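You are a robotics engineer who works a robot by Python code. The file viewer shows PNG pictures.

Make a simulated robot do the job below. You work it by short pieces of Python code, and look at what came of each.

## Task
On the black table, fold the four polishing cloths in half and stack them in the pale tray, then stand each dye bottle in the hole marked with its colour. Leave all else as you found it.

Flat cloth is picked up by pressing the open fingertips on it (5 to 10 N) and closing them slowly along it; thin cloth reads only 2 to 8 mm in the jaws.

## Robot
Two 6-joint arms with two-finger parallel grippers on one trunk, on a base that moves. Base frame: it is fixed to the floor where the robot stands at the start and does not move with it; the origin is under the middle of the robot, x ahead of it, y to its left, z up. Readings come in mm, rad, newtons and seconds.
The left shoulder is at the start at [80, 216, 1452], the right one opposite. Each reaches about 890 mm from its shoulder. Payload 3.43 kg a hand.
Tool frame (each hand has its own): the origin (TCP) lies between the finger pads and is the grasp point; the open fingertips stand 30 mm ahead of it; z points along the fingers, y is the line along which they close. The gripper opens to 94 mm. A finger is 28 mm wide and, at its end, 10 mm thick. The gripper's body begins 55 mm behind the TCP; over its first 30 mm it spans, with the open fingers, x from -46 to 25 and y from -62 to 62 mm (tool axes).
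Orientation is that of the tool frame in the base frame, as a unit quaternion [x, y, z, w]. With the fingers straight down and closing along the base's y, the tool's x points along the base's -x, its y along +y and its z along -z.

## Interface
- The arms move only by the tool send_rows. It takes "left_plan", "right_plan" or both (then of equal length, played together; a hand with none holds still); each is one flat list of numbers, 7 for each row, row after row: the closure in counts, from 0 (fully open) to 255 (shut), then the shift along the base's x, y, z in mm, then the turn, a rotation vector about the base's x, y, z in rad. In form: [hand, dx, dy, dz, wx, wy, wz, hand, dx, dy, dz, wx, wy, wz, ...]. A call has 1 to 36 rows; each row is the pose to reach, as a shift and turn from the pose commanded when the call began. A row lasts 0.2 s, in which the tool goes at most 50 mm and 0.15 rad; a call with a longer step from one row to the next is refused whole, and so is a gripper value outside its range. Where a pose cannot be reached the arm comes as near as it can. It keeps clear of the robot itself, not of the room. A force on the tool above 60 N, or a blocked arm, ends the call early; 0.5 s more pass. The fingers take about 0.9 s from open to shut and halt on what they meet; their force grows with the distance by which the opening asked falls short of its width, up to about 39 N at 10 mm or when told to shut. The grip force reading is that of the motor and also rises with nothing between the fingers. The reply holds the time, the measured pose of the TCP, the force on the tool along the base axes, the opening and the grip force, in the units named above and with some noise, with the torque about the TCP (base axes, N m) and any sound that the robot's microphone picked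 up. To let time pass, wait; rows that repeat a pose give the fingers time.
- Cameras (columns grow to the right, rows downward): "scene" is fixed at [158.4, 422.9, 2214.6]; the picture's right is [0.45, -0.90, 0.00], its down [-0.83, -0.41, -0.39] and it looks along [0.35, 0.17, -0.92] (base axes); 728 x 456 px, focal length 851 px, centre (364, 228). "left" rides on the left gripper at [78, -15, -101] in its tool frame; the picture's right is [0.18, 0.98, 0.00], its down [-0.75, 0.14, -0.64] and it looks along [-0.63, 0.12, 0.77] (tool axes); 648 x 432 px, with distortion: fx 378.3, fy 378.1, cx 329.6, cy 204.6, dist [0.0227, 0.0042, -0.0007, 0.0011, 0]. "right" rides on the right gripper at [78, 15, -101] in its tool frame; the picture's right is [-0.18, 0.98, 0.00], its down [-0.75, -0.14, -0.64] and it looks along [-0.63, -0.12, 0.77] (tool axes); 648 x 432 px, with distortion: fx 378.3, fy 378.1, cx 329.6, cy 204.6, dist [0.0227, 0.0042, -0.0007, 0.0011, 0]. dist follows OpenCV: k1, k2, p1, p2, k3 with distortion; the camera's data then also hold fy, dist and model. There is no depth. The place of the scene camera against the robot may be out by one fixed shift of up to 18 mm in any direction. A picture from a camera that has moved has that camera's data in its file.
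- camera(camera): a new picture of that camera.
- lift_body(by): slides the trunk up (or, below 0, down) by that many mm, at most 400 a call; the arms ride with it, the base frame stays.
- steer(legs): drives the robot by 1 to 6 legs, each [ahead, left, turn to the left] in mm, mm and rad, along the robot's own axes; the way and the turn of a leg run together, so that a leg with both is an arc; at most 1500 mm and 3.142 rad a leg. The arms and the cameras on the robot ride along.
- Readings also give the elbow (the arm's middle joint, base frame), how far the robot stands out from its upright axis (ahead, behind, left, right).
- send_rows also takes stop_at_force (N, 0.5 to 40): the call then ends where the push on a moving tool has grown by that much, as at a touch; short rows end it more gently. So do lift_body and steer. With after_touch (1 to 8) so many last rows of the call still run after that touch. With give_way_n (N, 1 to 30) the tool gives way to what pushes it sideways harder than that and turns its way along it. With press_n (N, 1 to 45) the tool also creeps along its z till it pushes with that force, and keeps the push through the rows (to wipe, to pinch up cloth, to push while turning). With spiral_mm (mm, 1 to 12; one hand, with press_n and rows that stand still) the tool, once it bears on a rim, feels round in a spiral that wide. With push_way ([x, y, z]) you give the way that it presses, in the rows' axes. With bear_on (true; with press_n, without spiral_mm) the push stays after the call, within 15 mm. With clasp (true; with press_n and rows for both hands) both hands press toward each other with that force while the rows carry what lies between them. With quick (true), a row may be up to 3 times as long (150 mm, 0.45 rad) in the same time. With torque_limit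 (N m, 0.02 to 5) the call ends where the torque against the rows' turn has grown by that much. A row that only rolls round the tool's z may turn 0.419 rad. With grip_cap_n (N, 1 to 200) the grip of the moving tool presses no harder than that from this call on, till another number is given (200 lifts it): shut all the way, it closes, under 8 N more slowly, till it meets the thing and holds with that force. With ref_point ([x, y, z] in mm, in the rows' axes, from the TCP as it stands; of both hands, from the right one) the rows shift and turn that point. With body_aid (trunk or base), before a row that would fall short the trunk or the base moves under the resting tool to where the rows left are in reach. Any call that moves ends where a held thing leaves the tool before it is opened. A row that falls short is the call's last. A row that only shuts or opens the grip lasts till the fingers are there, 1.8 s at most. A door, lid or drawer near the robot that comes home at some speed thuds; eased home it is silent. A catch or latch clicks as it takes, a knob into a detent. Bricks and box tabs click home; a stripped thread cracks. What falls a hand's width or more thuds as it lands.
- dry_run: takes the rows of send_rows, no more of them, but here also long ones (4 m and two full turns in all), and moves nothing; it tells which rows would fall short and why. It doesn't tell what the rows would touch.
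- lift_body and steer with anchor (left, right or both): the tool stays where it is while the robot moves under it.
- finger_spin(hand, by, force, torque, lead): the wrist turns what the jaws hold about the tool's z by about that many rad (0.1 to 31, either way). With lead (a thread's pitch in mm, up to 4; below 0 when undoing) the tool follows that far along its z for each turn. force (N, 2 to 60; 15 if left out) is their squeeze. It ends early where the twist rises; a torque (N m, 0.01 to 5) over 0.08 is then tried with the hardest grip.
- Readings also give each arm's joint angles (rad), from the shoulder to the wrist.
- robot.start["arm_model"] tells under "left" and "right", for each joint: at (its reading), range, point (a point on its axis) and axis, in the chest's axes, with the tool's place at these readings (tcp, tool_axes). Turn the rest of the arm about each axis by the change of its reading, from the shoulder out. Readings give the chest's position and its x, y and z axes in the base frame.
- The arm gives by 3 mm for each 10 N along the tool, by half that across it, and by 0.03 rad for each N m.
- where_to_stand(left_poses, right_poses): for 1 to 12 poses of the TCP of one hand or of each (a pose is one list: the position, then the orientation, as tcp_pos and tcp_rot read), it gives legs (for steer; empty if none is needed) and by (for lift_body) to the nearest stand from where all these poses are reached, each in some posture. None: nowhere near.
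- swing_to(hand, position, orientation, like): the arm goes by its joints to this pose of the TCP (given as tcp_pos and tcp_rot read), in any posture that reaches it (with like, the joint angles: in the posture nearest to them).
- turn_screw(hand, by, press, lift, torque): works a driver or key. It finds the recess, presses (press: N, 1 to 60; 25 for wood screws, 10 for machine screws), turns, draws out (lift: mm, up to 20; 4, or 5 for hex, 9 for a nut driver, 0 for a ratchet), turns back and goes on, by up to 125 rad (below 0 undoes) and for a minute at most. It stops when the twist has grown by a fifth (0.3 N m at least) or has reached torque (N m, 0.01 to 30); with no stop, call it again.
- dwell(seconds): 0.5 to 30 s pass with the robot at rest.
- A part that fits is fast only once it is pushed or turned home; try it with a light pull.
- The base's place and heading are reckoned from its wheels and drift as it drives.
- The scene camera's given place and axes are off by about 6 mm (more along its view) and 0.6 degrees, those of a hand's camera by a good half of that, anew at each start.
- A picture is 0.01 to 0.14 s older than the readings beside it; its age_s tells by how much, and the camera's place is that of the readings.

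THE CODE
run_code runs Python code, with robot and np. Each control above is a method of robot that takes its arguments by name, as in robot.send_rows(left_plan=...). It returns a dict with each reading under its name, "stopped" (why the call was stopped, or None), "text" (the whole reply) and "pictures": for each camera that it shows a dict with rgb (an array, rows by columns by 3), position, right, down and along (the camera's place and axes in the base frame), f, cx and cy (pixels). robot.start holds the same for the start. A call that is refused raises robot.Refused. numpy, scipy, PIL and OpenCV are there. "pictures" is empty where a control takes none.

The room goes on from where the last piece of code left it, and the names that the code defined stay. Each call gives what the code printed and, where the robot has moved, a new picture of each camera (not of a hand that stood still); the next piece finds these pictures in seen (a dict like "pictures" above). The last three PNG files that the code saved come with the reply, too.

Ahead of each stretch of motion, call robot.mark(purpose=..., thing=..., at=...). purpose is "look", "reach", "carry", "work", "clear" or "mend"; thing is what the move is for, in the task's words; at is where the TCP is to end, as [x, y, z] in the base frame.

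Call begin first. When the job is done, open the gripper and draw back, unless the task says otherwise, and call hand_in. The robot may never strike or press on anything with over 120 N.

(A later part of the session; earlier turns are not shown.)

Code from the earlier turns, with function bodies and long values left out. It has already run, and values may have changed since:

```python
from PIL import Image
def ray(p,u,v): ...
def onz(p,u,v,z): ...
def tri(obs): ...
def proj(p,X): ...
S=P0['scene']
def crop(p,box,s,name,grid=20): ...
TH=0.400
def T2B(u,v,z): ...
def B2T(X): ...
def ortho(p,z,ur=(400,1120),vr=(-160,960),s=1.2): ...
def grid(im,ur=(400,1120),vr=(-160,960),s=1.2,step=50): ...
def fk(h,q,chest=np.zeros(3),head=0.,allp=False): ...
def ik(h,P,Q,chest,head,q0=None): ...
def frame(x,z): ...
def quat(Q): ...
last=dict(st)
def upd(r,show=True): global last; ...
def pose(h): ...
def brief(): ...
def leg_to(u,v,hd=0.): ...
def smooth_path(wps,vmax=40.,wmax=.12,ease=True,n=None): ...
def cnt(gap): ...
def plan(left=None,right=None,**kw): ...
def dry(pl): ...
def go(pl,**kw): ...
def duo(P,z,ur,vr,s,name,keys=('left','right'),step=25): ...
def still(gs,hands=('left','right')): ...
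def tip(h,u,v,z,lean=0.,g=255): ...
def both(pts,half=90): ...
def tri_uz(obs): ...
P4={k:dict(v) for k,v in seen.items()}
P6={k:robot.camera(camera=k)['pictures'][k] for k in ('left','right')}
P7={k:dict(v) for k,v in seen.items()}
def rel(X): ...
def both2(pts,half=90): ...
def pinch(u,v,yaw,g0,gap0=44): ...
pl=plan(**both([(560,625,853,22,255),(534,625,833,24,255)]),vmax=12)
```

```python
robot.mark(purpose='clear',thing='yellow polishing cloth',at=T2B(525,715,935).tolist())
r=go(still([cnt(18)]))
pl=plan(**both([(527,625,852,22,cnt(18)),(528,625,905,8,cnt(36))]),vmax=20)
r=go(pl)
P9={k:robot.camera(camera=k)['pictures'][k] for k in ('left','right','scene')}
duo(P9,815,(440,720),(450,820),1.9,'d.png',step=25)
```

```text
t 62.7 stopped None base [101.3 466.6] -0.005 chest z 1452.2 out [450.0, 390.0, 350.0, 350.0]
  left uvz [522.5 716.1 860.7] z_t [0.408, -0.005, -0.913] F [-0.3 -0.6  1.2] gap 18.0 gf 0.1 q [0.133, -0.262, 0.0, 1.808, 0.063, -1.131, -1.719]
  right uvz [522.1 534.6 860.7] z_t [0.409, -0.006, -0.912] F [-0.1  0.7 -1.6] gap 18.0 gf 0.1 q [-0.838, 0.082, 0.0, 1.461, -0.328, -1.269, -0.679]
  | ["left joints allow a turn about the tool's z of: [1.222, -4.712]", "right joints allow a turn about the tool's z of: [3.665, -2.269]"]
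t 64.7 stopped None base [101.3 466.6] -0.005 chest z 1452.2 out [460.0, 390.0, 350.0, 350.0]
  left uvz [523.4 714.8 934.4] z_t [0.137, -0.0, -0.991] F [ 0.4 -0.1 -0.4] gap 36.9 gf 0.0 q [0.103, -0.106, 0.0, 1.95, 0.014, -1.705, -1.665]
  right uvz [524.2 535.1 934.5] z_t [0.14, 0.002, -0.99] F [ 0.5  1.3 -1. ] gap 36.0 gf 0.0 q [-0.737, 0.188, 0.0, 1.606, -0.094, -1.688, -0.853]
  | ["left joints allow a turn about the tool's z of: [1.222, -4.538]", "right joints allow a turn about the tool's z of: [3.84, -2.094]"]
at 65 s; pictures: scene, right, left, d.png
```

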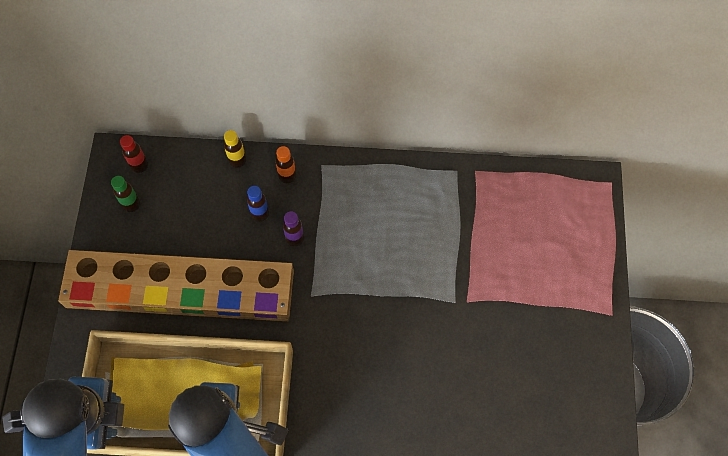

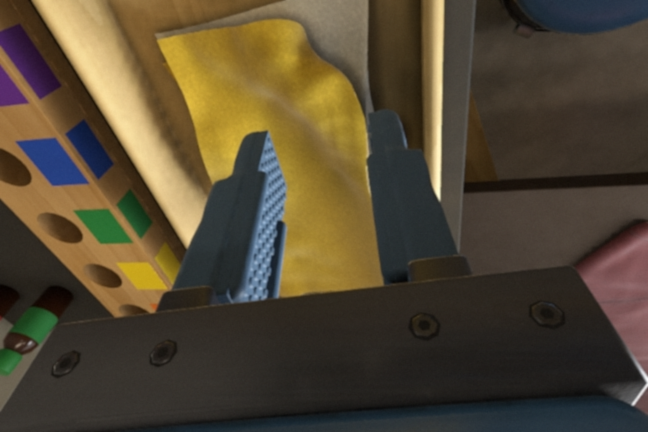

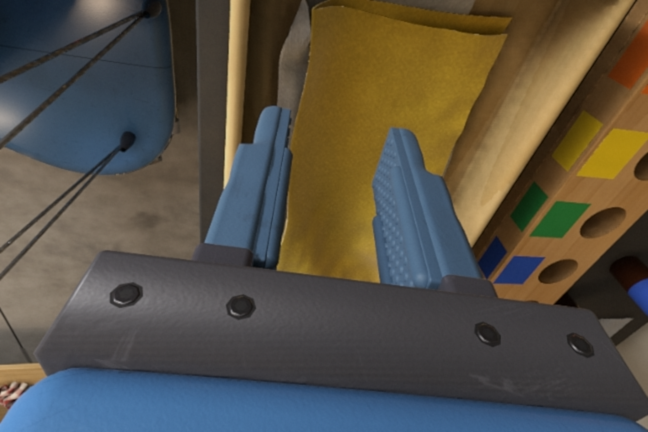

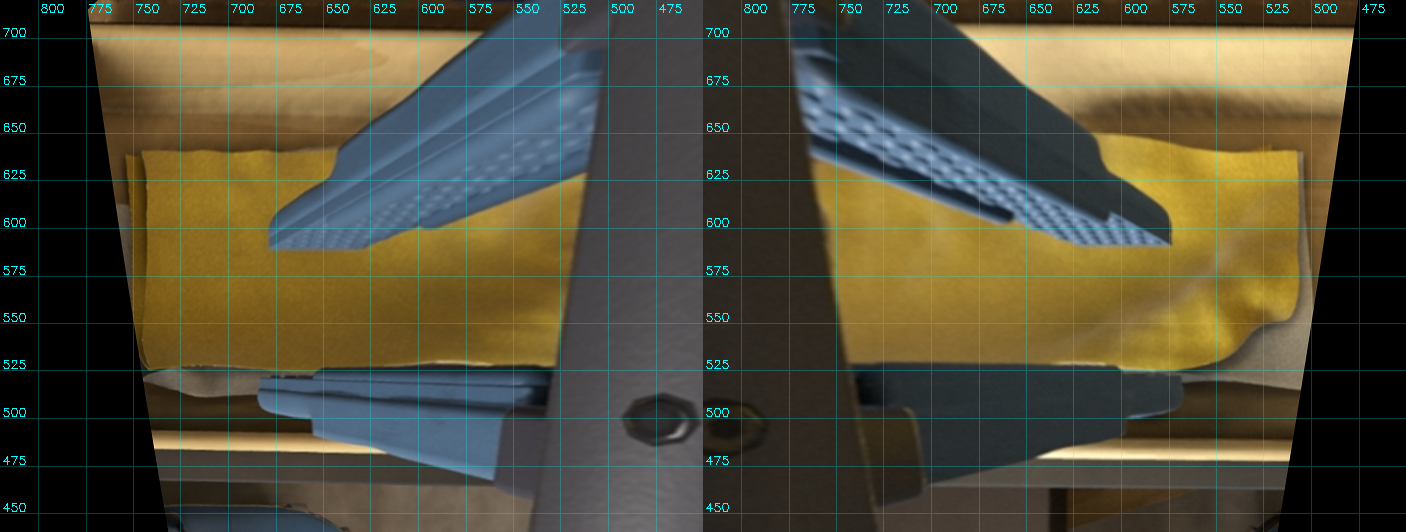

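```python
crop(P9['right'],(130,0,400,300),3,'a.png',20)
crop(P9['left'],(260,0,540,290),3,'b.png',20)
crop(P9['scene'],(60,320,310,456),5,'c.png',20)
for z in (200,250,290): print(z,rel(onz(P9['left'],174,70,z)),rel(onz(P9['left'],178,125,z)),rel(onz(P9['left'],172,10,z)))
print(rel(tri([(P9['left'],128,139),(P7['left'],167,139),(P6['left'],134,161)])[0]),rel(tri([(P9['left'],153,8),(P7['left'],190,17),(P6['left'],146,35)])[0]))
for u0,v0,cz,(u,v) in [(190,400,1300,(898,310)),(210,400,1300,(898,310)),(210,380,1330,(898,310)),(200,150,1300,(898,30)),(220,200,1300,(898,30)),(240,260,1280,(898,30))]:
    ch=T2B(u0,v0,cz);o=[]
    for z,l in ((800,0),(860,0),(900,15),(992,25)):
        for h,s in (('left',1),('right',-1)):
            P,Q,_=tip(h,u,v+s*98,z,l);q,e=ik(h,P,Q,ch,TH,last[h+'_joint angles']);o.append((round(e),round(q[3],2),round(q[5],2)))
    print(u0,v0,cz,[tuple(float(x) for x in t) for t in o])
```

```text
200 [237.4 -29.9 200. ] [ 237.4 -161.5  200. ] [241.9  88.1 200. ]
250 [246.7  -8.5 250. ] [ 246.7 -132.1  250. ] [251.  102.5 250. ]
290 [254.2   8.7 290. ] [ 254.2 -108.6  290. ] [258.2 113.9 290. ]
[ 160.7 -141.8  312.4] [289.5 190.3 565.9]
190 400 1300 [(24.0, 0.22, -1.26), (0.0, 0.35, -1.36), (7.0, 0.22, -1.37), (0.0, 0.73, -1.65), (0.0, 1.03, -1.6), (0.0, 1.26, -1.69), (0.0, 1.36, -1.72), (0.0, 1.55, -1.79)]
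210 400 1300 [(10.0, 0.22, -1.28), (0.0, 0.7, -1.53), (0.0, 0.55, -1.55), (0.0, 0.92, -1.74), (0.0, 1.16, -1.65), (0.0, 1.37, -1.74), (0.0, 1.46, -1.77), (0.0, 1.64, -1.83)]
210 380 1330 [(15.0, 0.22, -1.22), (0.0, 0.49, -1.38), (0.0, 0.47, -1.47), (0.0, 0.82, -1.64), (0.0, 1.14, -1.59), (0.0, 1.3, -1.65), (0.0, 1.46, -1.71), (0.0, 1.61, -1.76)]
200 150 1300 [(25.0, 0.22, -1.26), (0.0, 0.58, -1.48), (8.0, 0.22, -1.37), (0.0, 0.84, -1.7), (0.0, 1.02, -1.59), (0.0, 1.32, -1.71), (0.0, 1.35, -1.72), (0.0, 1.6, -1.81)]
220 200 1300 [(26.0, 0.22, -1.26), (0.0, 0.79, -1.58), (9.0, 0.22, -1.37), (0.0, 0.98, -1.77), (0.0, 0.99, -1.59), (0.0, 1.41, -1.75), (0.0, 1.32, -1.72), (0.0, 1.68, -1.85)]
240 260 1280 [(29.0, 0.22, -1.28), (0.0, 0.96, -1.69), (13.0, 0.22, -1.39), (0.0, 1.11, -1.86), (0.0, 0.92, -1.6), (0.0, 1.49, -1.83), (0.0, 1.24, -1.74), (0.0, 1.73, -1.93)]
at 65 s; pictures: a.png, b.png, c.png
```

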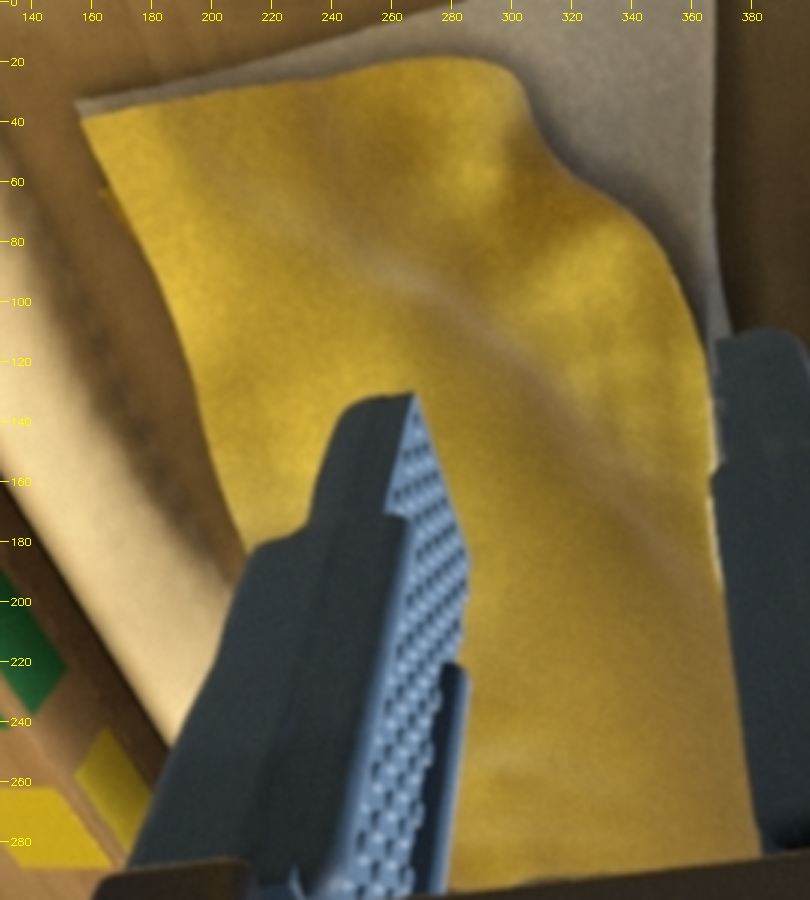

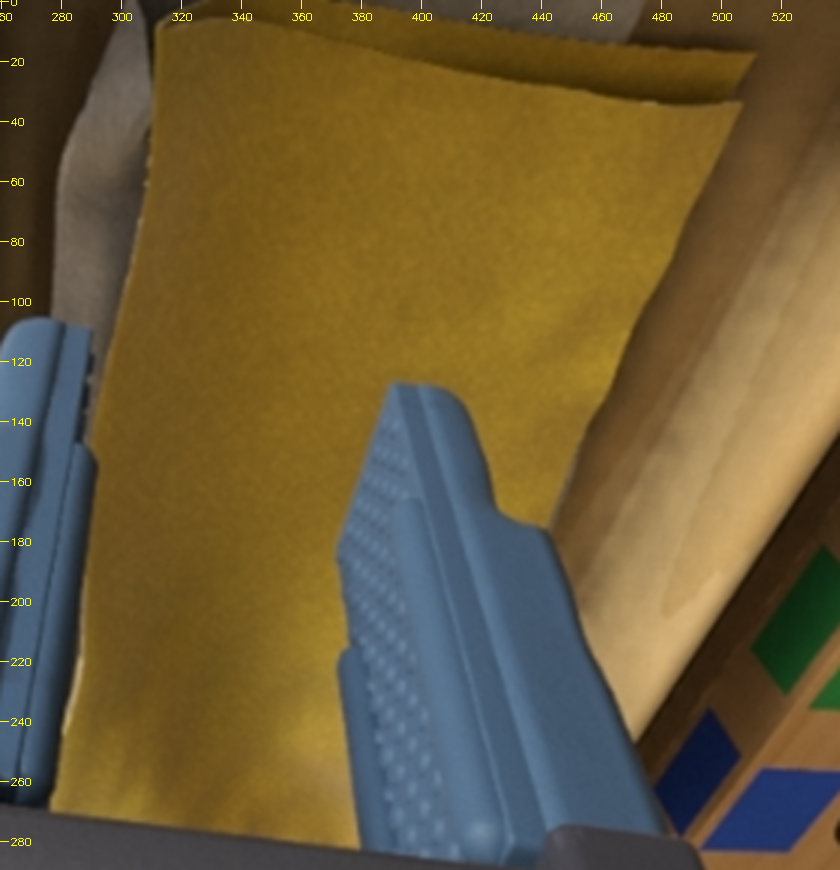

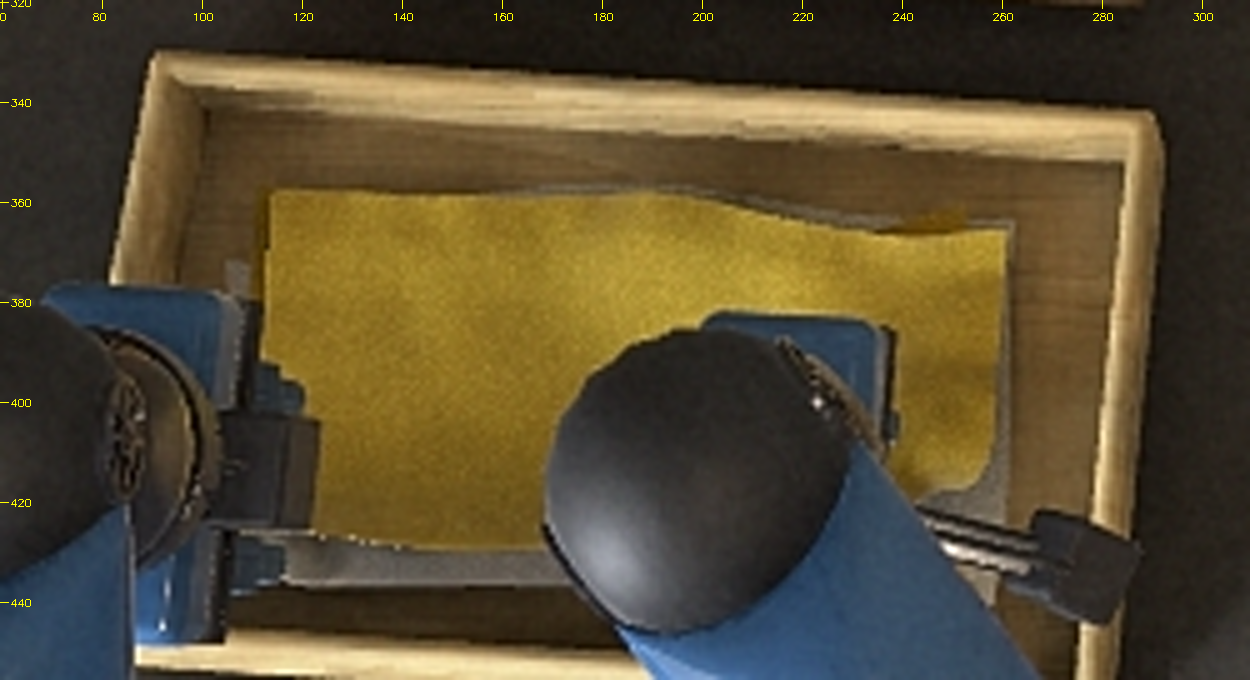

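```python
crop(S,(100,120,320,250),6,'a.png',10)
crop(P4['right'],(60,200,240,330),6,'b.png',10)
```

```text
at 65 s; pictures: a.png, b.png
```

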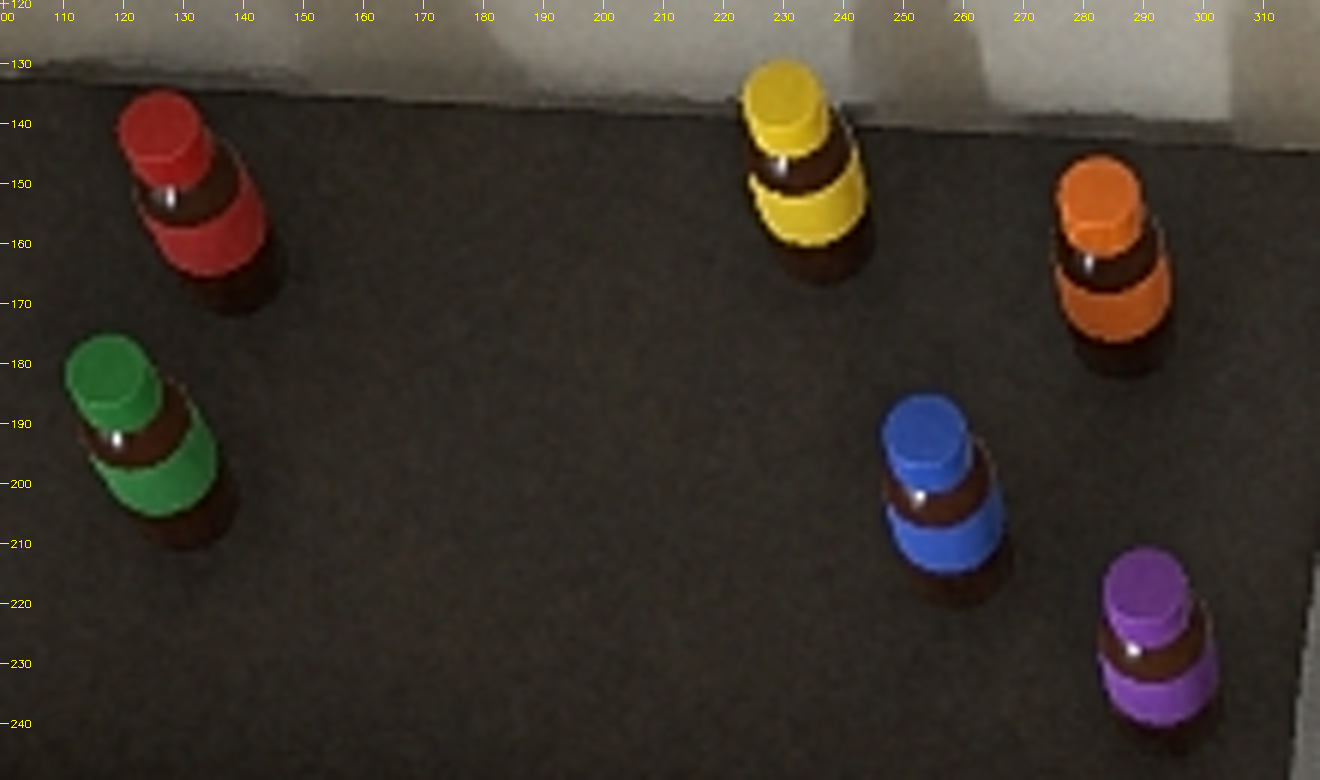

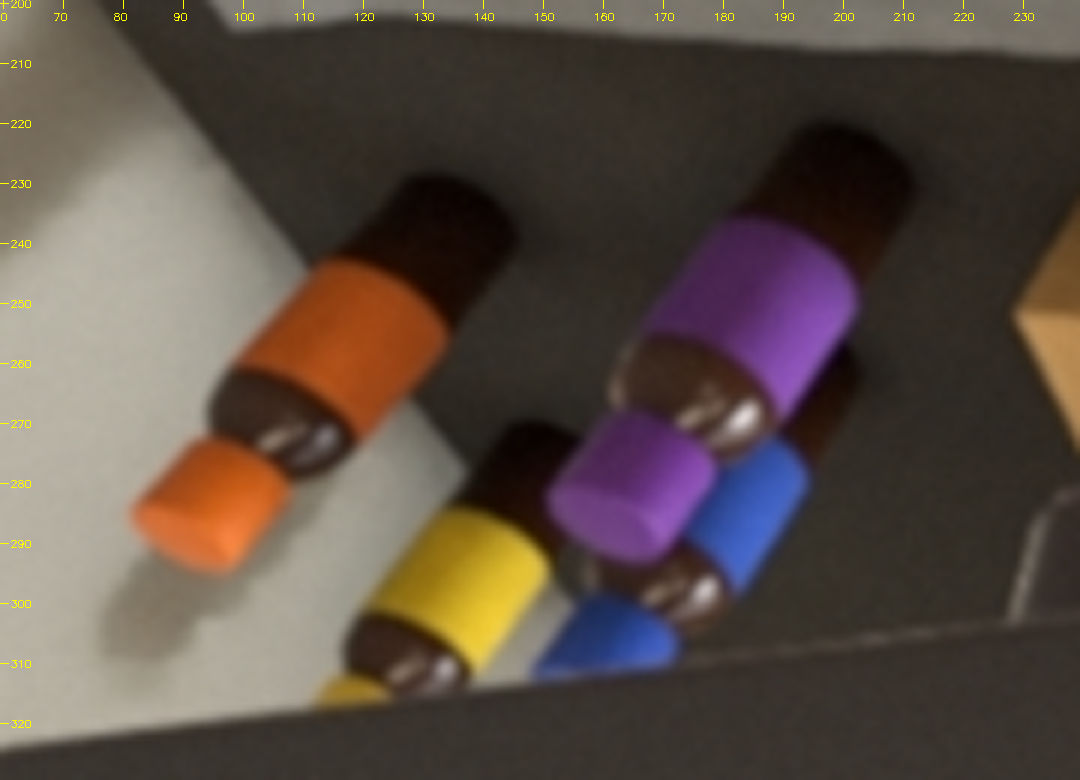

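```python
caps=dict(red=(126.0,140.5),green=(117.3,181.0),yellow=(229.8,135.3),orange=(282.4,151.2),blue=(253.3,191.2),purple=(290.3,217.0))
def shifted(p,du,dv,dz=0):
    q=dict(p);q['position']=np.array(p['position'])+T2B(du,dv,dz);return q
S1=shifted(S,-1,-8)
print(B2T(tri([(S1,*caps['purple']),(P4['right'],160.3,286)])[0]),B2T(tri([(S1,*caps['orange']),(P4['right'],90.5,288.5)])[0]))
print('bases',B2T(onz(P4['right'],200.5,229.5,800)),B2T(onz(P4['right'],134,237,800)))
for z in (885,895,905): print(z,{k:B2T(onz(S,*c,z))[:2].round().tolist() for k,c in caps.items()})
print('scene bases',{k:B2T(onz(S,*c,800))[:2].round().tolist() for k,c in dict(red=(138,163.5),green=(130,202.5),yellow=(236.5,158.5),orange=(286.5,174),blue=(259,212),purple=(293.5,237)).items()})
```

```text
[875.  478.4 892.9] [999.7 504.  891.6]
bases [877.3 478.2 800. ] [1003.1  502.3  800. ]
885 {'red': [1007.0, 793.0], 'green': [927.0, 794.0], 'yellow': [1028.0, 611.0], 'orange': [1002.0, 514.0], 'blue': [922.0, 557.0], 'purple': [878.0, 489.0]}
895 {'red': [1001.0, 789.0], 'green': [922.0, 791.0], 'yellow': [1023.0, 609.0], 'orange': [997.0, 513.0], 'blue': [917.0, 555.0], 'purple': [873.0, 487.0]}
905 {'red': [996.0, 786.0], 'green': [918.0, 787.0], 'yellow': [1018.0, 606.0], 'orange': [992.0, 512.0], 'blue': [913.0, 553.0], 'purple': [869.0, 486.0]}
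scene bases {'red': [1004.0, 792.0], 'green': [925.0, 793.0], 'yellow': [1026.0, 610.0], 'orange': [1000.0, 514.0], 'blue': [920.0, 556.0], 'purple': [875.0, 489.0]}
at 65 s; pictures: none, as the robot has not moved
```

```python
g=cnt(46)
robot.mark(purpose='reach',thing='grey polishing cloth',at=T2B(899,408,831).tolist())
pl=plan(**both2([(600,575,975,12,g,0),(790,467,1040,18,g,0)],half=99),vmax=45);r=dry(pl)
assert 'every row' in r['text']
r=go(pl)
r=upd(robot.steer(legs=[leg_to(203,308)]))
assert not r['stopped']
r=upd(robot.lift_body(by=-170))
P10={k:robot.camera(camera=k)['pictures'][k] for k in ('left','right','scene')}
duo(P10,803,(730,1070),(140,480),2.1,'d.png',step=25)
```

```text
rows 10 every row is in reach
t 67.3 stopped None base [101.3 466.6] -0.005 chest z 1452.2 out [720.0, 390.0, 340.0, 350.0]
  left uvz [ 780.1  565.9 1069.2] z_t [0.308, 0.003, -0.951] F [ 0.  -1.4  1. ] gap 45.0 gf 0.0 q [-0.215, 0.616, 0.0, 1.344, -0.072, -1.653, -1.367]
  right uvz [ 780.5  368.  1069. ] z_t [0.312, 0.0, -0.95] F [-0.2  0.4 -2.4] gap 45.0 gf 0.0 q [-0.216, 0.618, 0.0, 1.339, -0.066, -1.646, -1.37]
  | ["left joints allow a turn about the tool's z of: [1.571, -4.363]", "right joints allow a turn about the tool's z of: [4.363, -1.571]"]
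t 69.2 stopped None base [206.9 312.5] 0.008 chest z 1452.2 out [720.0, 360.0, 370.0, 340.0]
  left uvz [ 880.2  419.1 1069.9] z_t [0.314, -0.001, -0.949] F [ 0.1 -0.1  0.9] gap 45.0 gf 0.1 q [-0.213, 0.614, 0.0, 1.346, -0.068, -1.651, -1.367]
  right uvz [ 881.6  221.5 1070.3] z_t [0.313, -0.0, -0.95] F [-0.7  0.3 -0.6] gap 45.0 gf 0.0 q [-0.216, 0.618, 0.0, 1.34, -0.066, -1.646, -1.368]
t 71.8 stopped None base [206.9 312.5] 0.008 chest z 1282.5 out [720.0, 360.0, 370.0, 340.0]
  left uvz [882.2 416.1 899.6] z_t [0.312, 0.003, -0.95] F [ 0.1 -0.9  0.7] gap 45.0 gf 0.1 q [-0.213, 0.614, 0.0, 1.346, -0.068, -1.649, -1.367]
  right uvz [883.5 218.7 899.2] z_t [0.312, 0.001, -0.95] F [ 0.   0.1 -0.8] gap 45.0 gf 0.0 q [-0.216, 0.618, 0.0, 1.34, -0.066, -1.646, -1.368]
at 72 s; pictures: scene, right, left, d.png
```

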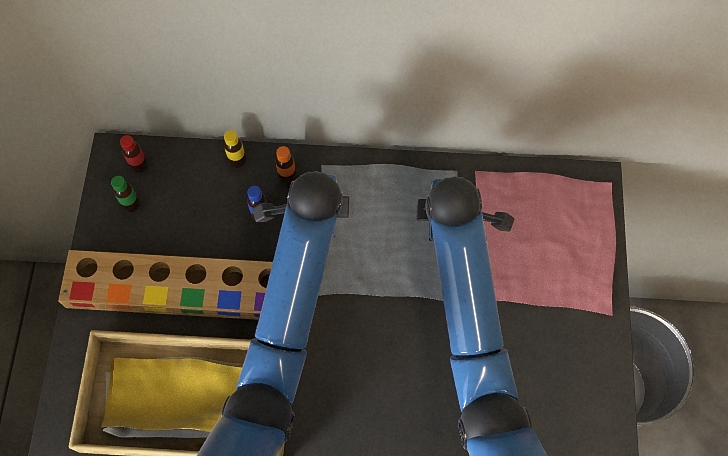

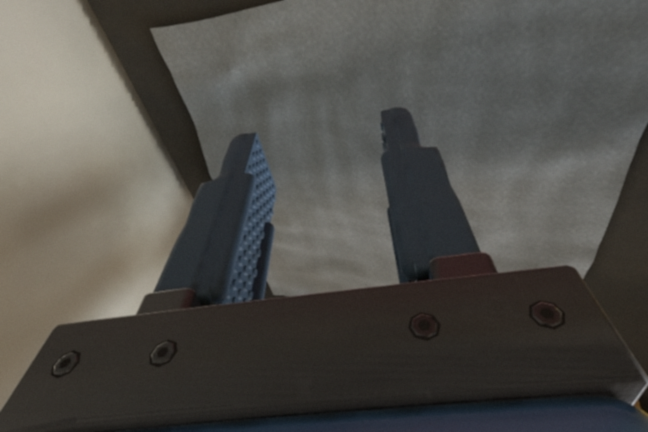

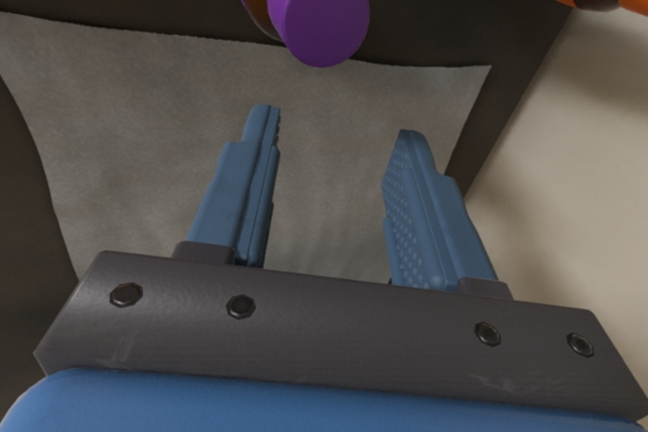

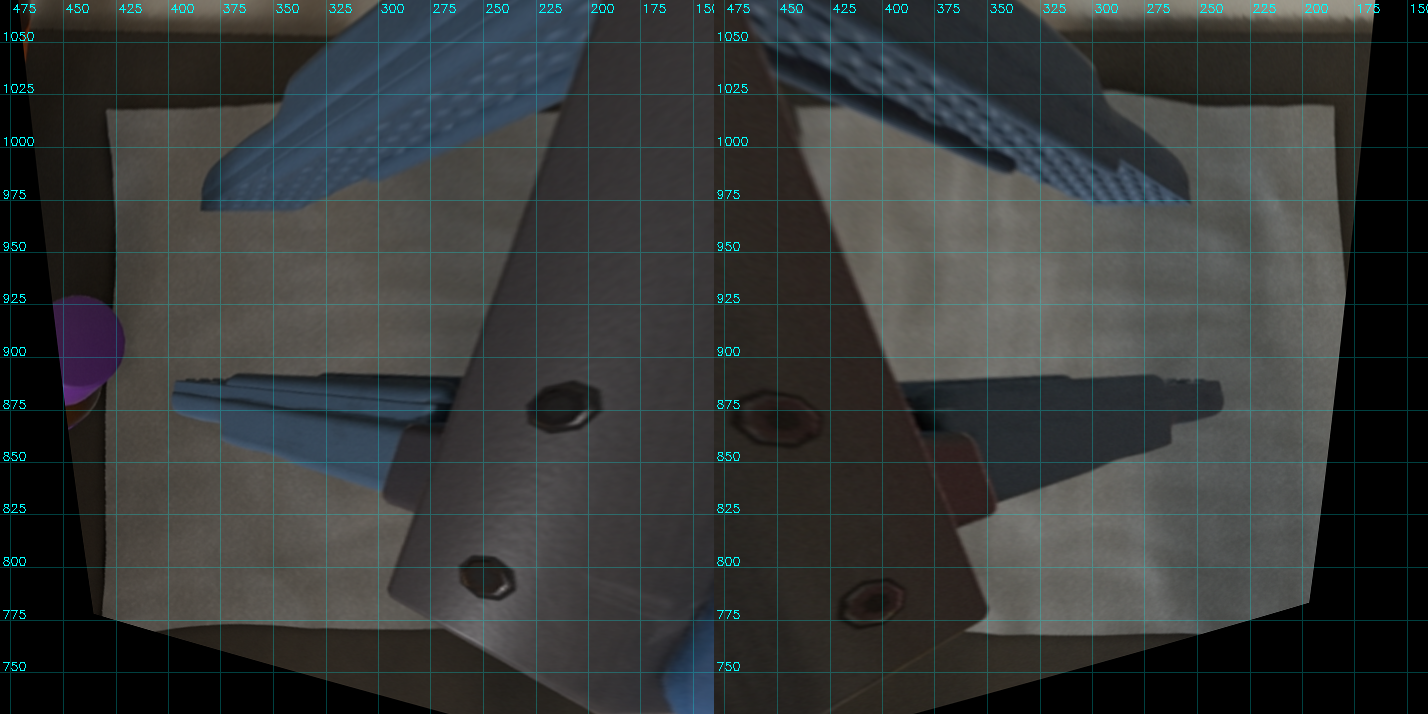

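```python
def pinch(u,v,yaw,g0,gap0=46,half=98):
    pl=plan(**both2([(u,v,830,0,g0,yaw),(u,v,802.5,0,g0,yaw)],half=half),vmax=22)
    r=dry(pl);assert 'every row' in r['text']
    r=go(pl)
    if r['stopped']: return r
    r=go(still([g0]*6),press_n=7)
    if r['stopped']: return r
    return go(still([cnt(x) for x in np.linspace(gap0,0,7)[1:]]+[255]),press_n=7)
r=pinch(896,304,0,g)
```

```text
rows 6 every row is in reach
t 73.5 stopped None base [206.9 312.5] 0.008 chest z 1282.4 out [740.0, 360.0, 370.0, 340.0]
  left uvz [895.9 402.4 832.1] z_t [-0.001, 0.002, -1.0] F [-1.   0.1  0.6] gap 45.0 gf 0.0 q [-0.209, 0.923, 0.0, 0.588, -0.002, -1.513, -1.363]
  right uvz [895.9 205.7 832.3] z_t [0.002, 0.004, -1.0] F [-0.4 -0.1 -0.5] gap 45.0 gf 0.1 q [-0.169, 0.878, 0.0, 0.677, 0.002, -1.55, -1.4]
  | ["left joints allow a turn about the tool's z of: [1.571, -4.363]", "right joints allow a turn about the tool's z of: [4.363, -1.571]"]
t 74.8 stopped None base [206.9 312.5] 0.008 chest z 1282.5 out [740.0, 360.0, 370.0, 340.0]
  left uvz [895.9 402.3 831.5] z_t [0.002, 0.004, -1.0] F [-0.6  0.6  7.1] gap 44.7 gf 0.0 q [-0.209, 0.934, 0.0, 0.562, -0.003, -1.496, -1.363]
  right uvz [895.9 205.9 831.4] z_t [0.003, -0.001, -1.0] F [ 0.6 -0.4  6.8] gap 45.0 gf 0.1 q [-0.169, 0.89, 0.0, 0.646, 0.0, -1.534, -1.4]
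  | ["left joints allow a turn about the tool's z of: [1.571, -4.363]", "right joints allow a turn about the tool's z of: [4.363, -1.571]"]
t 78.5 stopped None base [206.9 312.5] 0.008 chest z 1282.4 out [740.0, 360.0, 370.0, 340.0]
  left uvz [895.6 401.5 831.6] z_t [0.006, 0.002, -1.0] F [-0.9 -2.   6. ] gap 2.1 gf 24.7 q [-0.209, 0.925, 0.0, 0.578, -0.002, -1.499, -1.363]
  right uvz [895.8 205.9 831.5] z_t [0.003, 0.002, -1.0] F [-1.5  0.8  6.9] gap 1.5 gf 39.3 q [-0.169, 0.892, 0.0, 0.644, 0.002, -1.534, -1.4]
  | ["left joints allow a turn about the tool's z of: [1.571, -4.363]", "right joints allow a turn about the tool's z of: [4.363, -1.571]"]
at 79 s; pictures: scene, right, left
```

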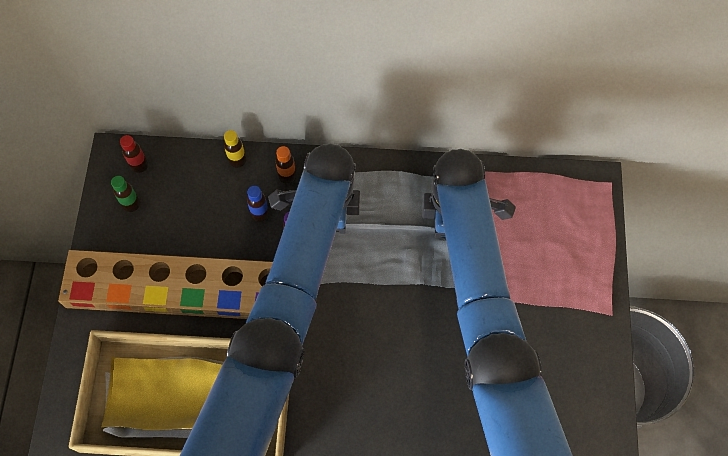

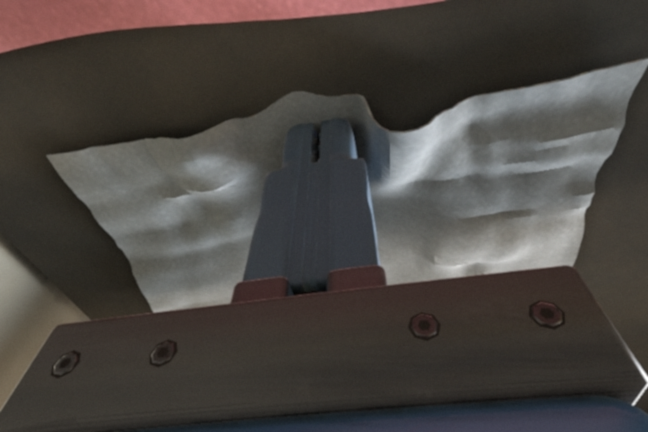

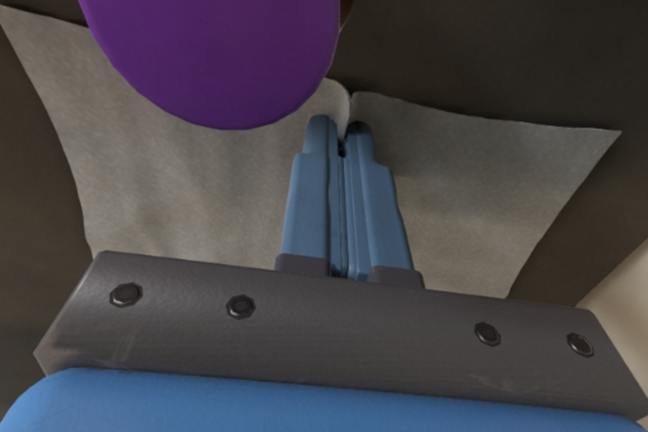

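```python
robot.mark(purpose='work',thing='grey polishing cloth',at=T2B(896,402,1001).tolist())
r=upd(robot.lift_body(by=170))
```

```text
t 81.1 stopped None base [206.9 312.5] 0.008 chest z 1452.2 out [740.0, 360.0, 370.0, 340.0]
  left uvz [896.1 402.2 996.2] z_t [0.001, -0.002, -1.0] F [ 0.8 -2.8  0.1] gap 2.1 gf 24.9 q [-0.209, 0.922, 0.0, 0.574, 0.0, -1.494, -1.365]
  right uvz [896.1 206.9 995.6] z_t [-0.002, 0.003, -1.0] F [ 0.2  3.2 -1.6] gap 1.5 gf 39.6 q [-0.171, 0.89, 0.0, 0.635, 0.003, -1.525, -1.4]
at 81 s; pictures: scene, right, left
```

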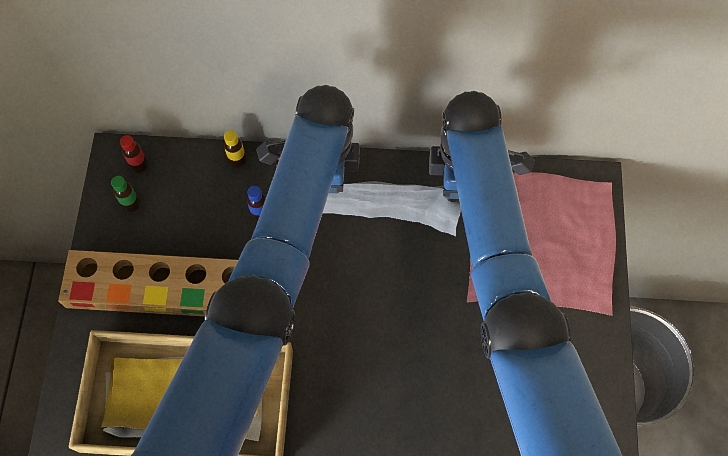

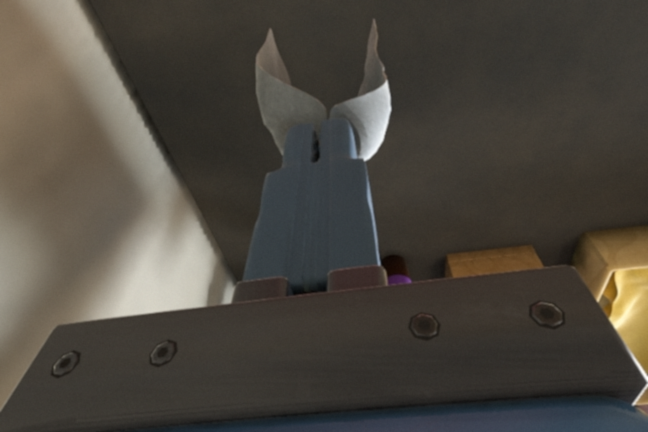

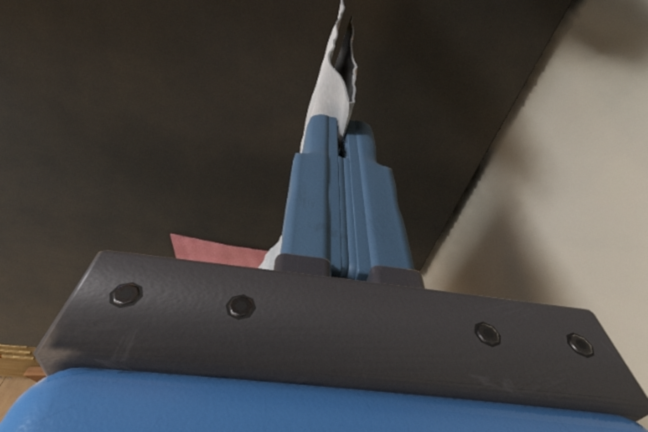

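```python
robot.mark(purpose='carry',thing='grey polishing cloth',at=T2B(522,723,865).tolist())
pl=plan(**both2([(812,308,995,15,255,0)],half=97.5),vmax=25);r=dry(pl);assert 'every row' in r['text']
r=go(pl)
r=upd(robot.steer(legs=[leg_to(101,470)]))
P11={k:robot.camera(camera=k)['pictures'][k] for k in ('left','right','scene')}
duo(P11,850,(440,900),(300,760),1.5,'d.png',step=50)
```

```text
rows 6 every row is in reach
t 82.8 stopped None base [206.9 312.5] 0.008 chest z 1452.3 out [630.0, 360.0, 370.0, 340.0]
  left uvz [ 803.9  404.9 1025. ] z_t [0.256, 0.001, -0.967] F [-1.  -2.6  1.2] gap 2.1 gf 25.1 q [-0.265, 0.407, 0.0, 1.562, -0.068, -1.719, -1.332]
  right uvz [ 804.3  209.5 1024.9] z_t [0.254, 0.004, -0.967] F [ 0.1  2.6 -0.8] gap 1.5 gf 38.9 q [-0.229, 0.394, 0.0, 1.581, -0.056, -1.724, -1.354]
  | ["left joints allow a turn about the tool's z of: [1.571, -4.189]", "right joints allow a turn about the tool's z of: [4.363, -1.571]"]
t 84.4 stopped None base [101.3 467.4] -0.002 chest z 1452.3 out [630.0, 390.0, 340.0, 350.0]
  left uvz [ 698.6  559.7 1025.9] z_t [0.257, -0.005, -0.966] F [-0.1 -2.2  0.8] gap 2.1 gf 24.6 q [-0.264, 0.407, 0.0, 1.562, -0.068, -1.719, -1.332]
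  right uvz [ 696.9  364.6 1027.1] z_t [0.264, -0.009, -0.964] F [ 0.4  2.9 -0.9] gap 1.5 gf 38.9 q [-0.234, 0.391, 0.0, 1.587, -0.065, -1.719, -1.354]
at 84 s; pictures: scene, right, left, d.png
```

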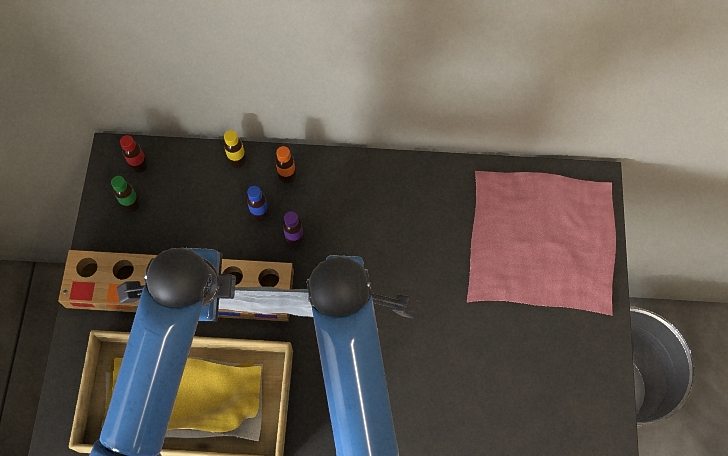

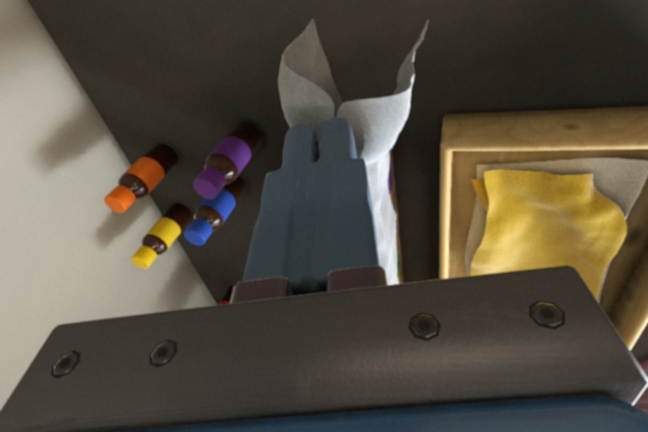

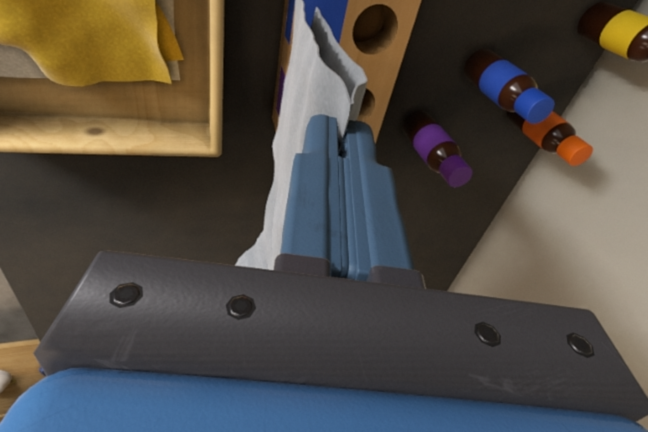

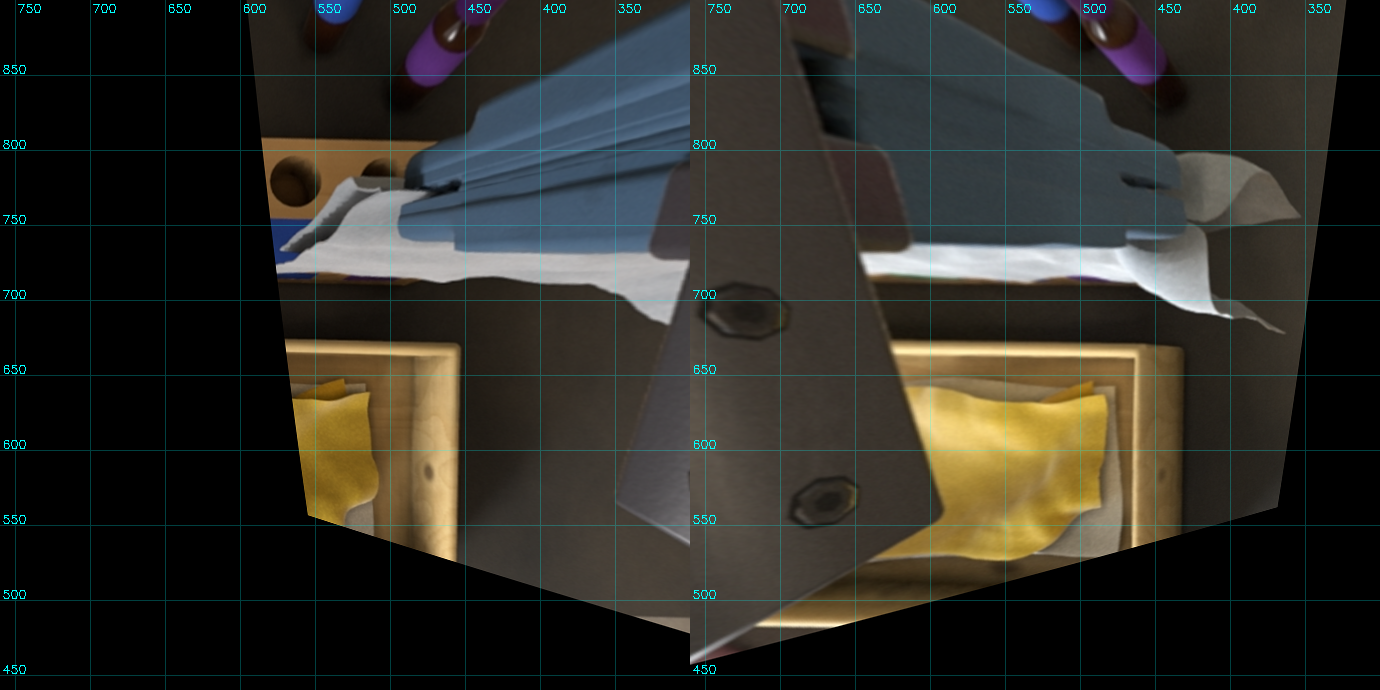

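```python
H=97.5
pl=plan(**both2([(710,590,992,15,255,0),(712,625,972,15,255,0)],half=H),vmax=32);r=dry(pl);assert 'every row' in r['text']
r=go(pl)
pl=plan(**both2([(700,625,950,15,255,0),(655,625,930,15,255,0),(600,625,890,19,255,0),(565,625,862,22,255,0)],half=H),vmax=14)
r=go(pl)
```

```text
rows 8 every row is in reach
t 88.1 stopped None base [101.4 467.4] -0.002 chest z 1452.3 out [640.0, 390.0, 360.0, 350.0]
  left uvz [ 706.4  718.9 1000.1] z_t [0.253, -0.002, -0.967] F [-0.2 -2.3  0.6] gap 2.1 gf 24.7 q [0.077, 0.361, 0.0, 1.553, 0.019, -1.658, -1.642]
  right uvz [706.7 523.9 999.3] z_t [0.257, 0.006, -0.966] F [-0.2  2.4 -0.8] gap 1.5 gf 38.8 q [-0.522, 0.572, 0.0, 1.208, -0.122, -1.55, -1.063]
  | ["left joints allow a turn about the tool's z of: [1.222, -4.538]", "right joints allow a turn about the tool's z of: [4.014, -1.92]"]
t 91.5 stopped None base [101.3 467.4] -0.002 chest z 1452.3 out [480.0, 390.0, 360.0, 350.0]
  left uvz [553.2 722.1 889.6] z_t [0.376, 0.002, -0.927] F [ 0.2 -1.8  0.6] gap 2.1 gf 24.6 q [0.127, -0.164, 0.0, 1.822, 0.045, -1.274, -1.696]
  right uvz [553.  527.5 889.7] z_t [0.371, -0.002, -0.929] F [ 0.4  1.5 -1.1] gap 1.5 gf 39.2 q [-0.749, 0.134, 0.0, 1.496, -0.262, -1.353, -0.806]
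  | ["left joints allow a turn about the tool's z of: [1.222, -4.712]", "right joints allow a turn about the tool's z of: [3.665, -2.094]"]
at 92 s; pictures: scene, right, left
```

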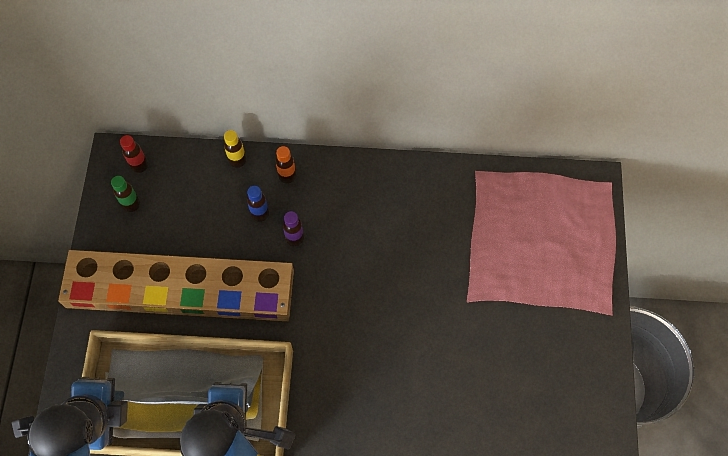

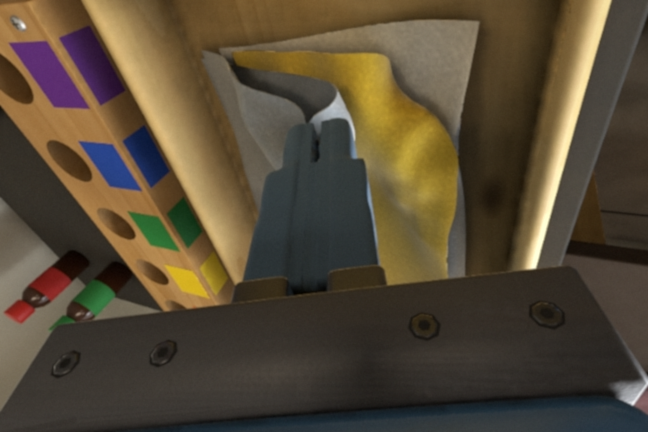

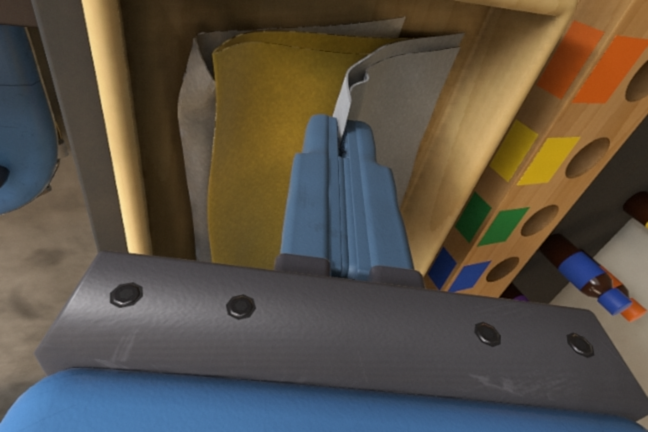

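```python
pl=plan(**both2([(529,625,839,24,255,0)],half=H),vmax=12)
r=go(pl);assert not r['stopped']
Pa={k:robot.camera(camera=k)['pictures'][k] for k in ('left','right')}
Image.fromarray(np.hstack([Pa['left']['rgb'],Pa['right']['rgb']])).save('a.png')
robot.mark(purpose='clear',thing='grey polishing cloth',at=T2B(525,722,940).tolist())
r=go(still([cnt(18)]))
pl=plan(**both2([(522,625,858,22,cnt(18),0),(526,625,910,10,cnt(40),0)],half=H),vmax=20)
r=go(pl)
P12={k:robot.camera(camera=k)['pictures'][k] for k in ('left','right','scene')}
duo(P12,820,(440,720),(450,820),1.9,'d.png',step=25)
```

```text
t 93.4 stopped None base [101.4 467.4] -0.002 chest z 1452.3 out [440.0, 390.0, 360.0, 350.0]
  left uvz [517.  723.1 866.4] z_t [0.411, 0.0, -0.912] F [-0.9 -2.7  0.7] gap 2.1 gf 24.5 q [0.155, -0.276, 0.0, 1.836, 0.068, -1.143, -1.737]
  right uvz [516.8 527.8 866.4] z_t [0.407, 0.003, -0.913] F [-0.2  1.7 -2. ] gap 1.5 gf 38.9 q [-0.826, 0.052, 0.0, 1.513, -0.312, -1.283, -0.707]
  | ["left joints allow a turn about the tool's z of: [1.222, -4.712]", "right joints allow a turn about the tool's z of: [3.665, -2.269]"]
t 94.2 stopped None base [101.3 467.4] -0.002 chest z 1452.3 out [450.0, 390.0, 360.0, 350.0]
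  left uvz [517.2 723.2 866.3] z_t [0.411, 0.0, -0.912] F [-0.9 -1.1  0.8] gap 18.0 gf 0.1 q [0.155, -0.274, 0.0, 1.836, 0.068, -1.143, -1.737]
  right uvz [517.  527.6 866.6] z_t [0.405, 0.001, -0.914] F [-0.6  0.5 -1.4] gap 18.6 gf 0.1 q [-0.826, 0.054, 0.0, 1.513, -0.312, -1.285, -0.707]
  | ["left joints allow a turn about the tool's z of: [1.222, -4.712]", "right joints allow a turn about the tool's z of: [3.665, -2.269]"]
t 95.9 stopped None base [101.4 467.4] -0.002 chest z 1452.3 out [460.0, 390.0, 360.0, 350.0]
  left uvz [520.5 722.  939.8] z_t [0.175, 0.006, -0.985] F [ 0.1 -0.2  0.8] gap 39.9 gf 0.0 q [0.122, -0.129, 0.0, 1.984, 0.016, -1.681, -1.684]
  right uvz [521.3 528.  939.5] z_t [0.181, -0.002, -0.984] F [ 0.2  0.5 -0.7] gap 40.5 gf 0.1 q [-0.737, 0.159, 0.0, 1.658, -0.124, -1.681, -0.864]
  | ["left joints allow a turn about the tool's z of: [1.222, -4.538]", "right joints allow a turn about the tool's z of: [3.84, -2.094]"]
at 96 s; pictures: scene, right, left, a.png, d.png
```

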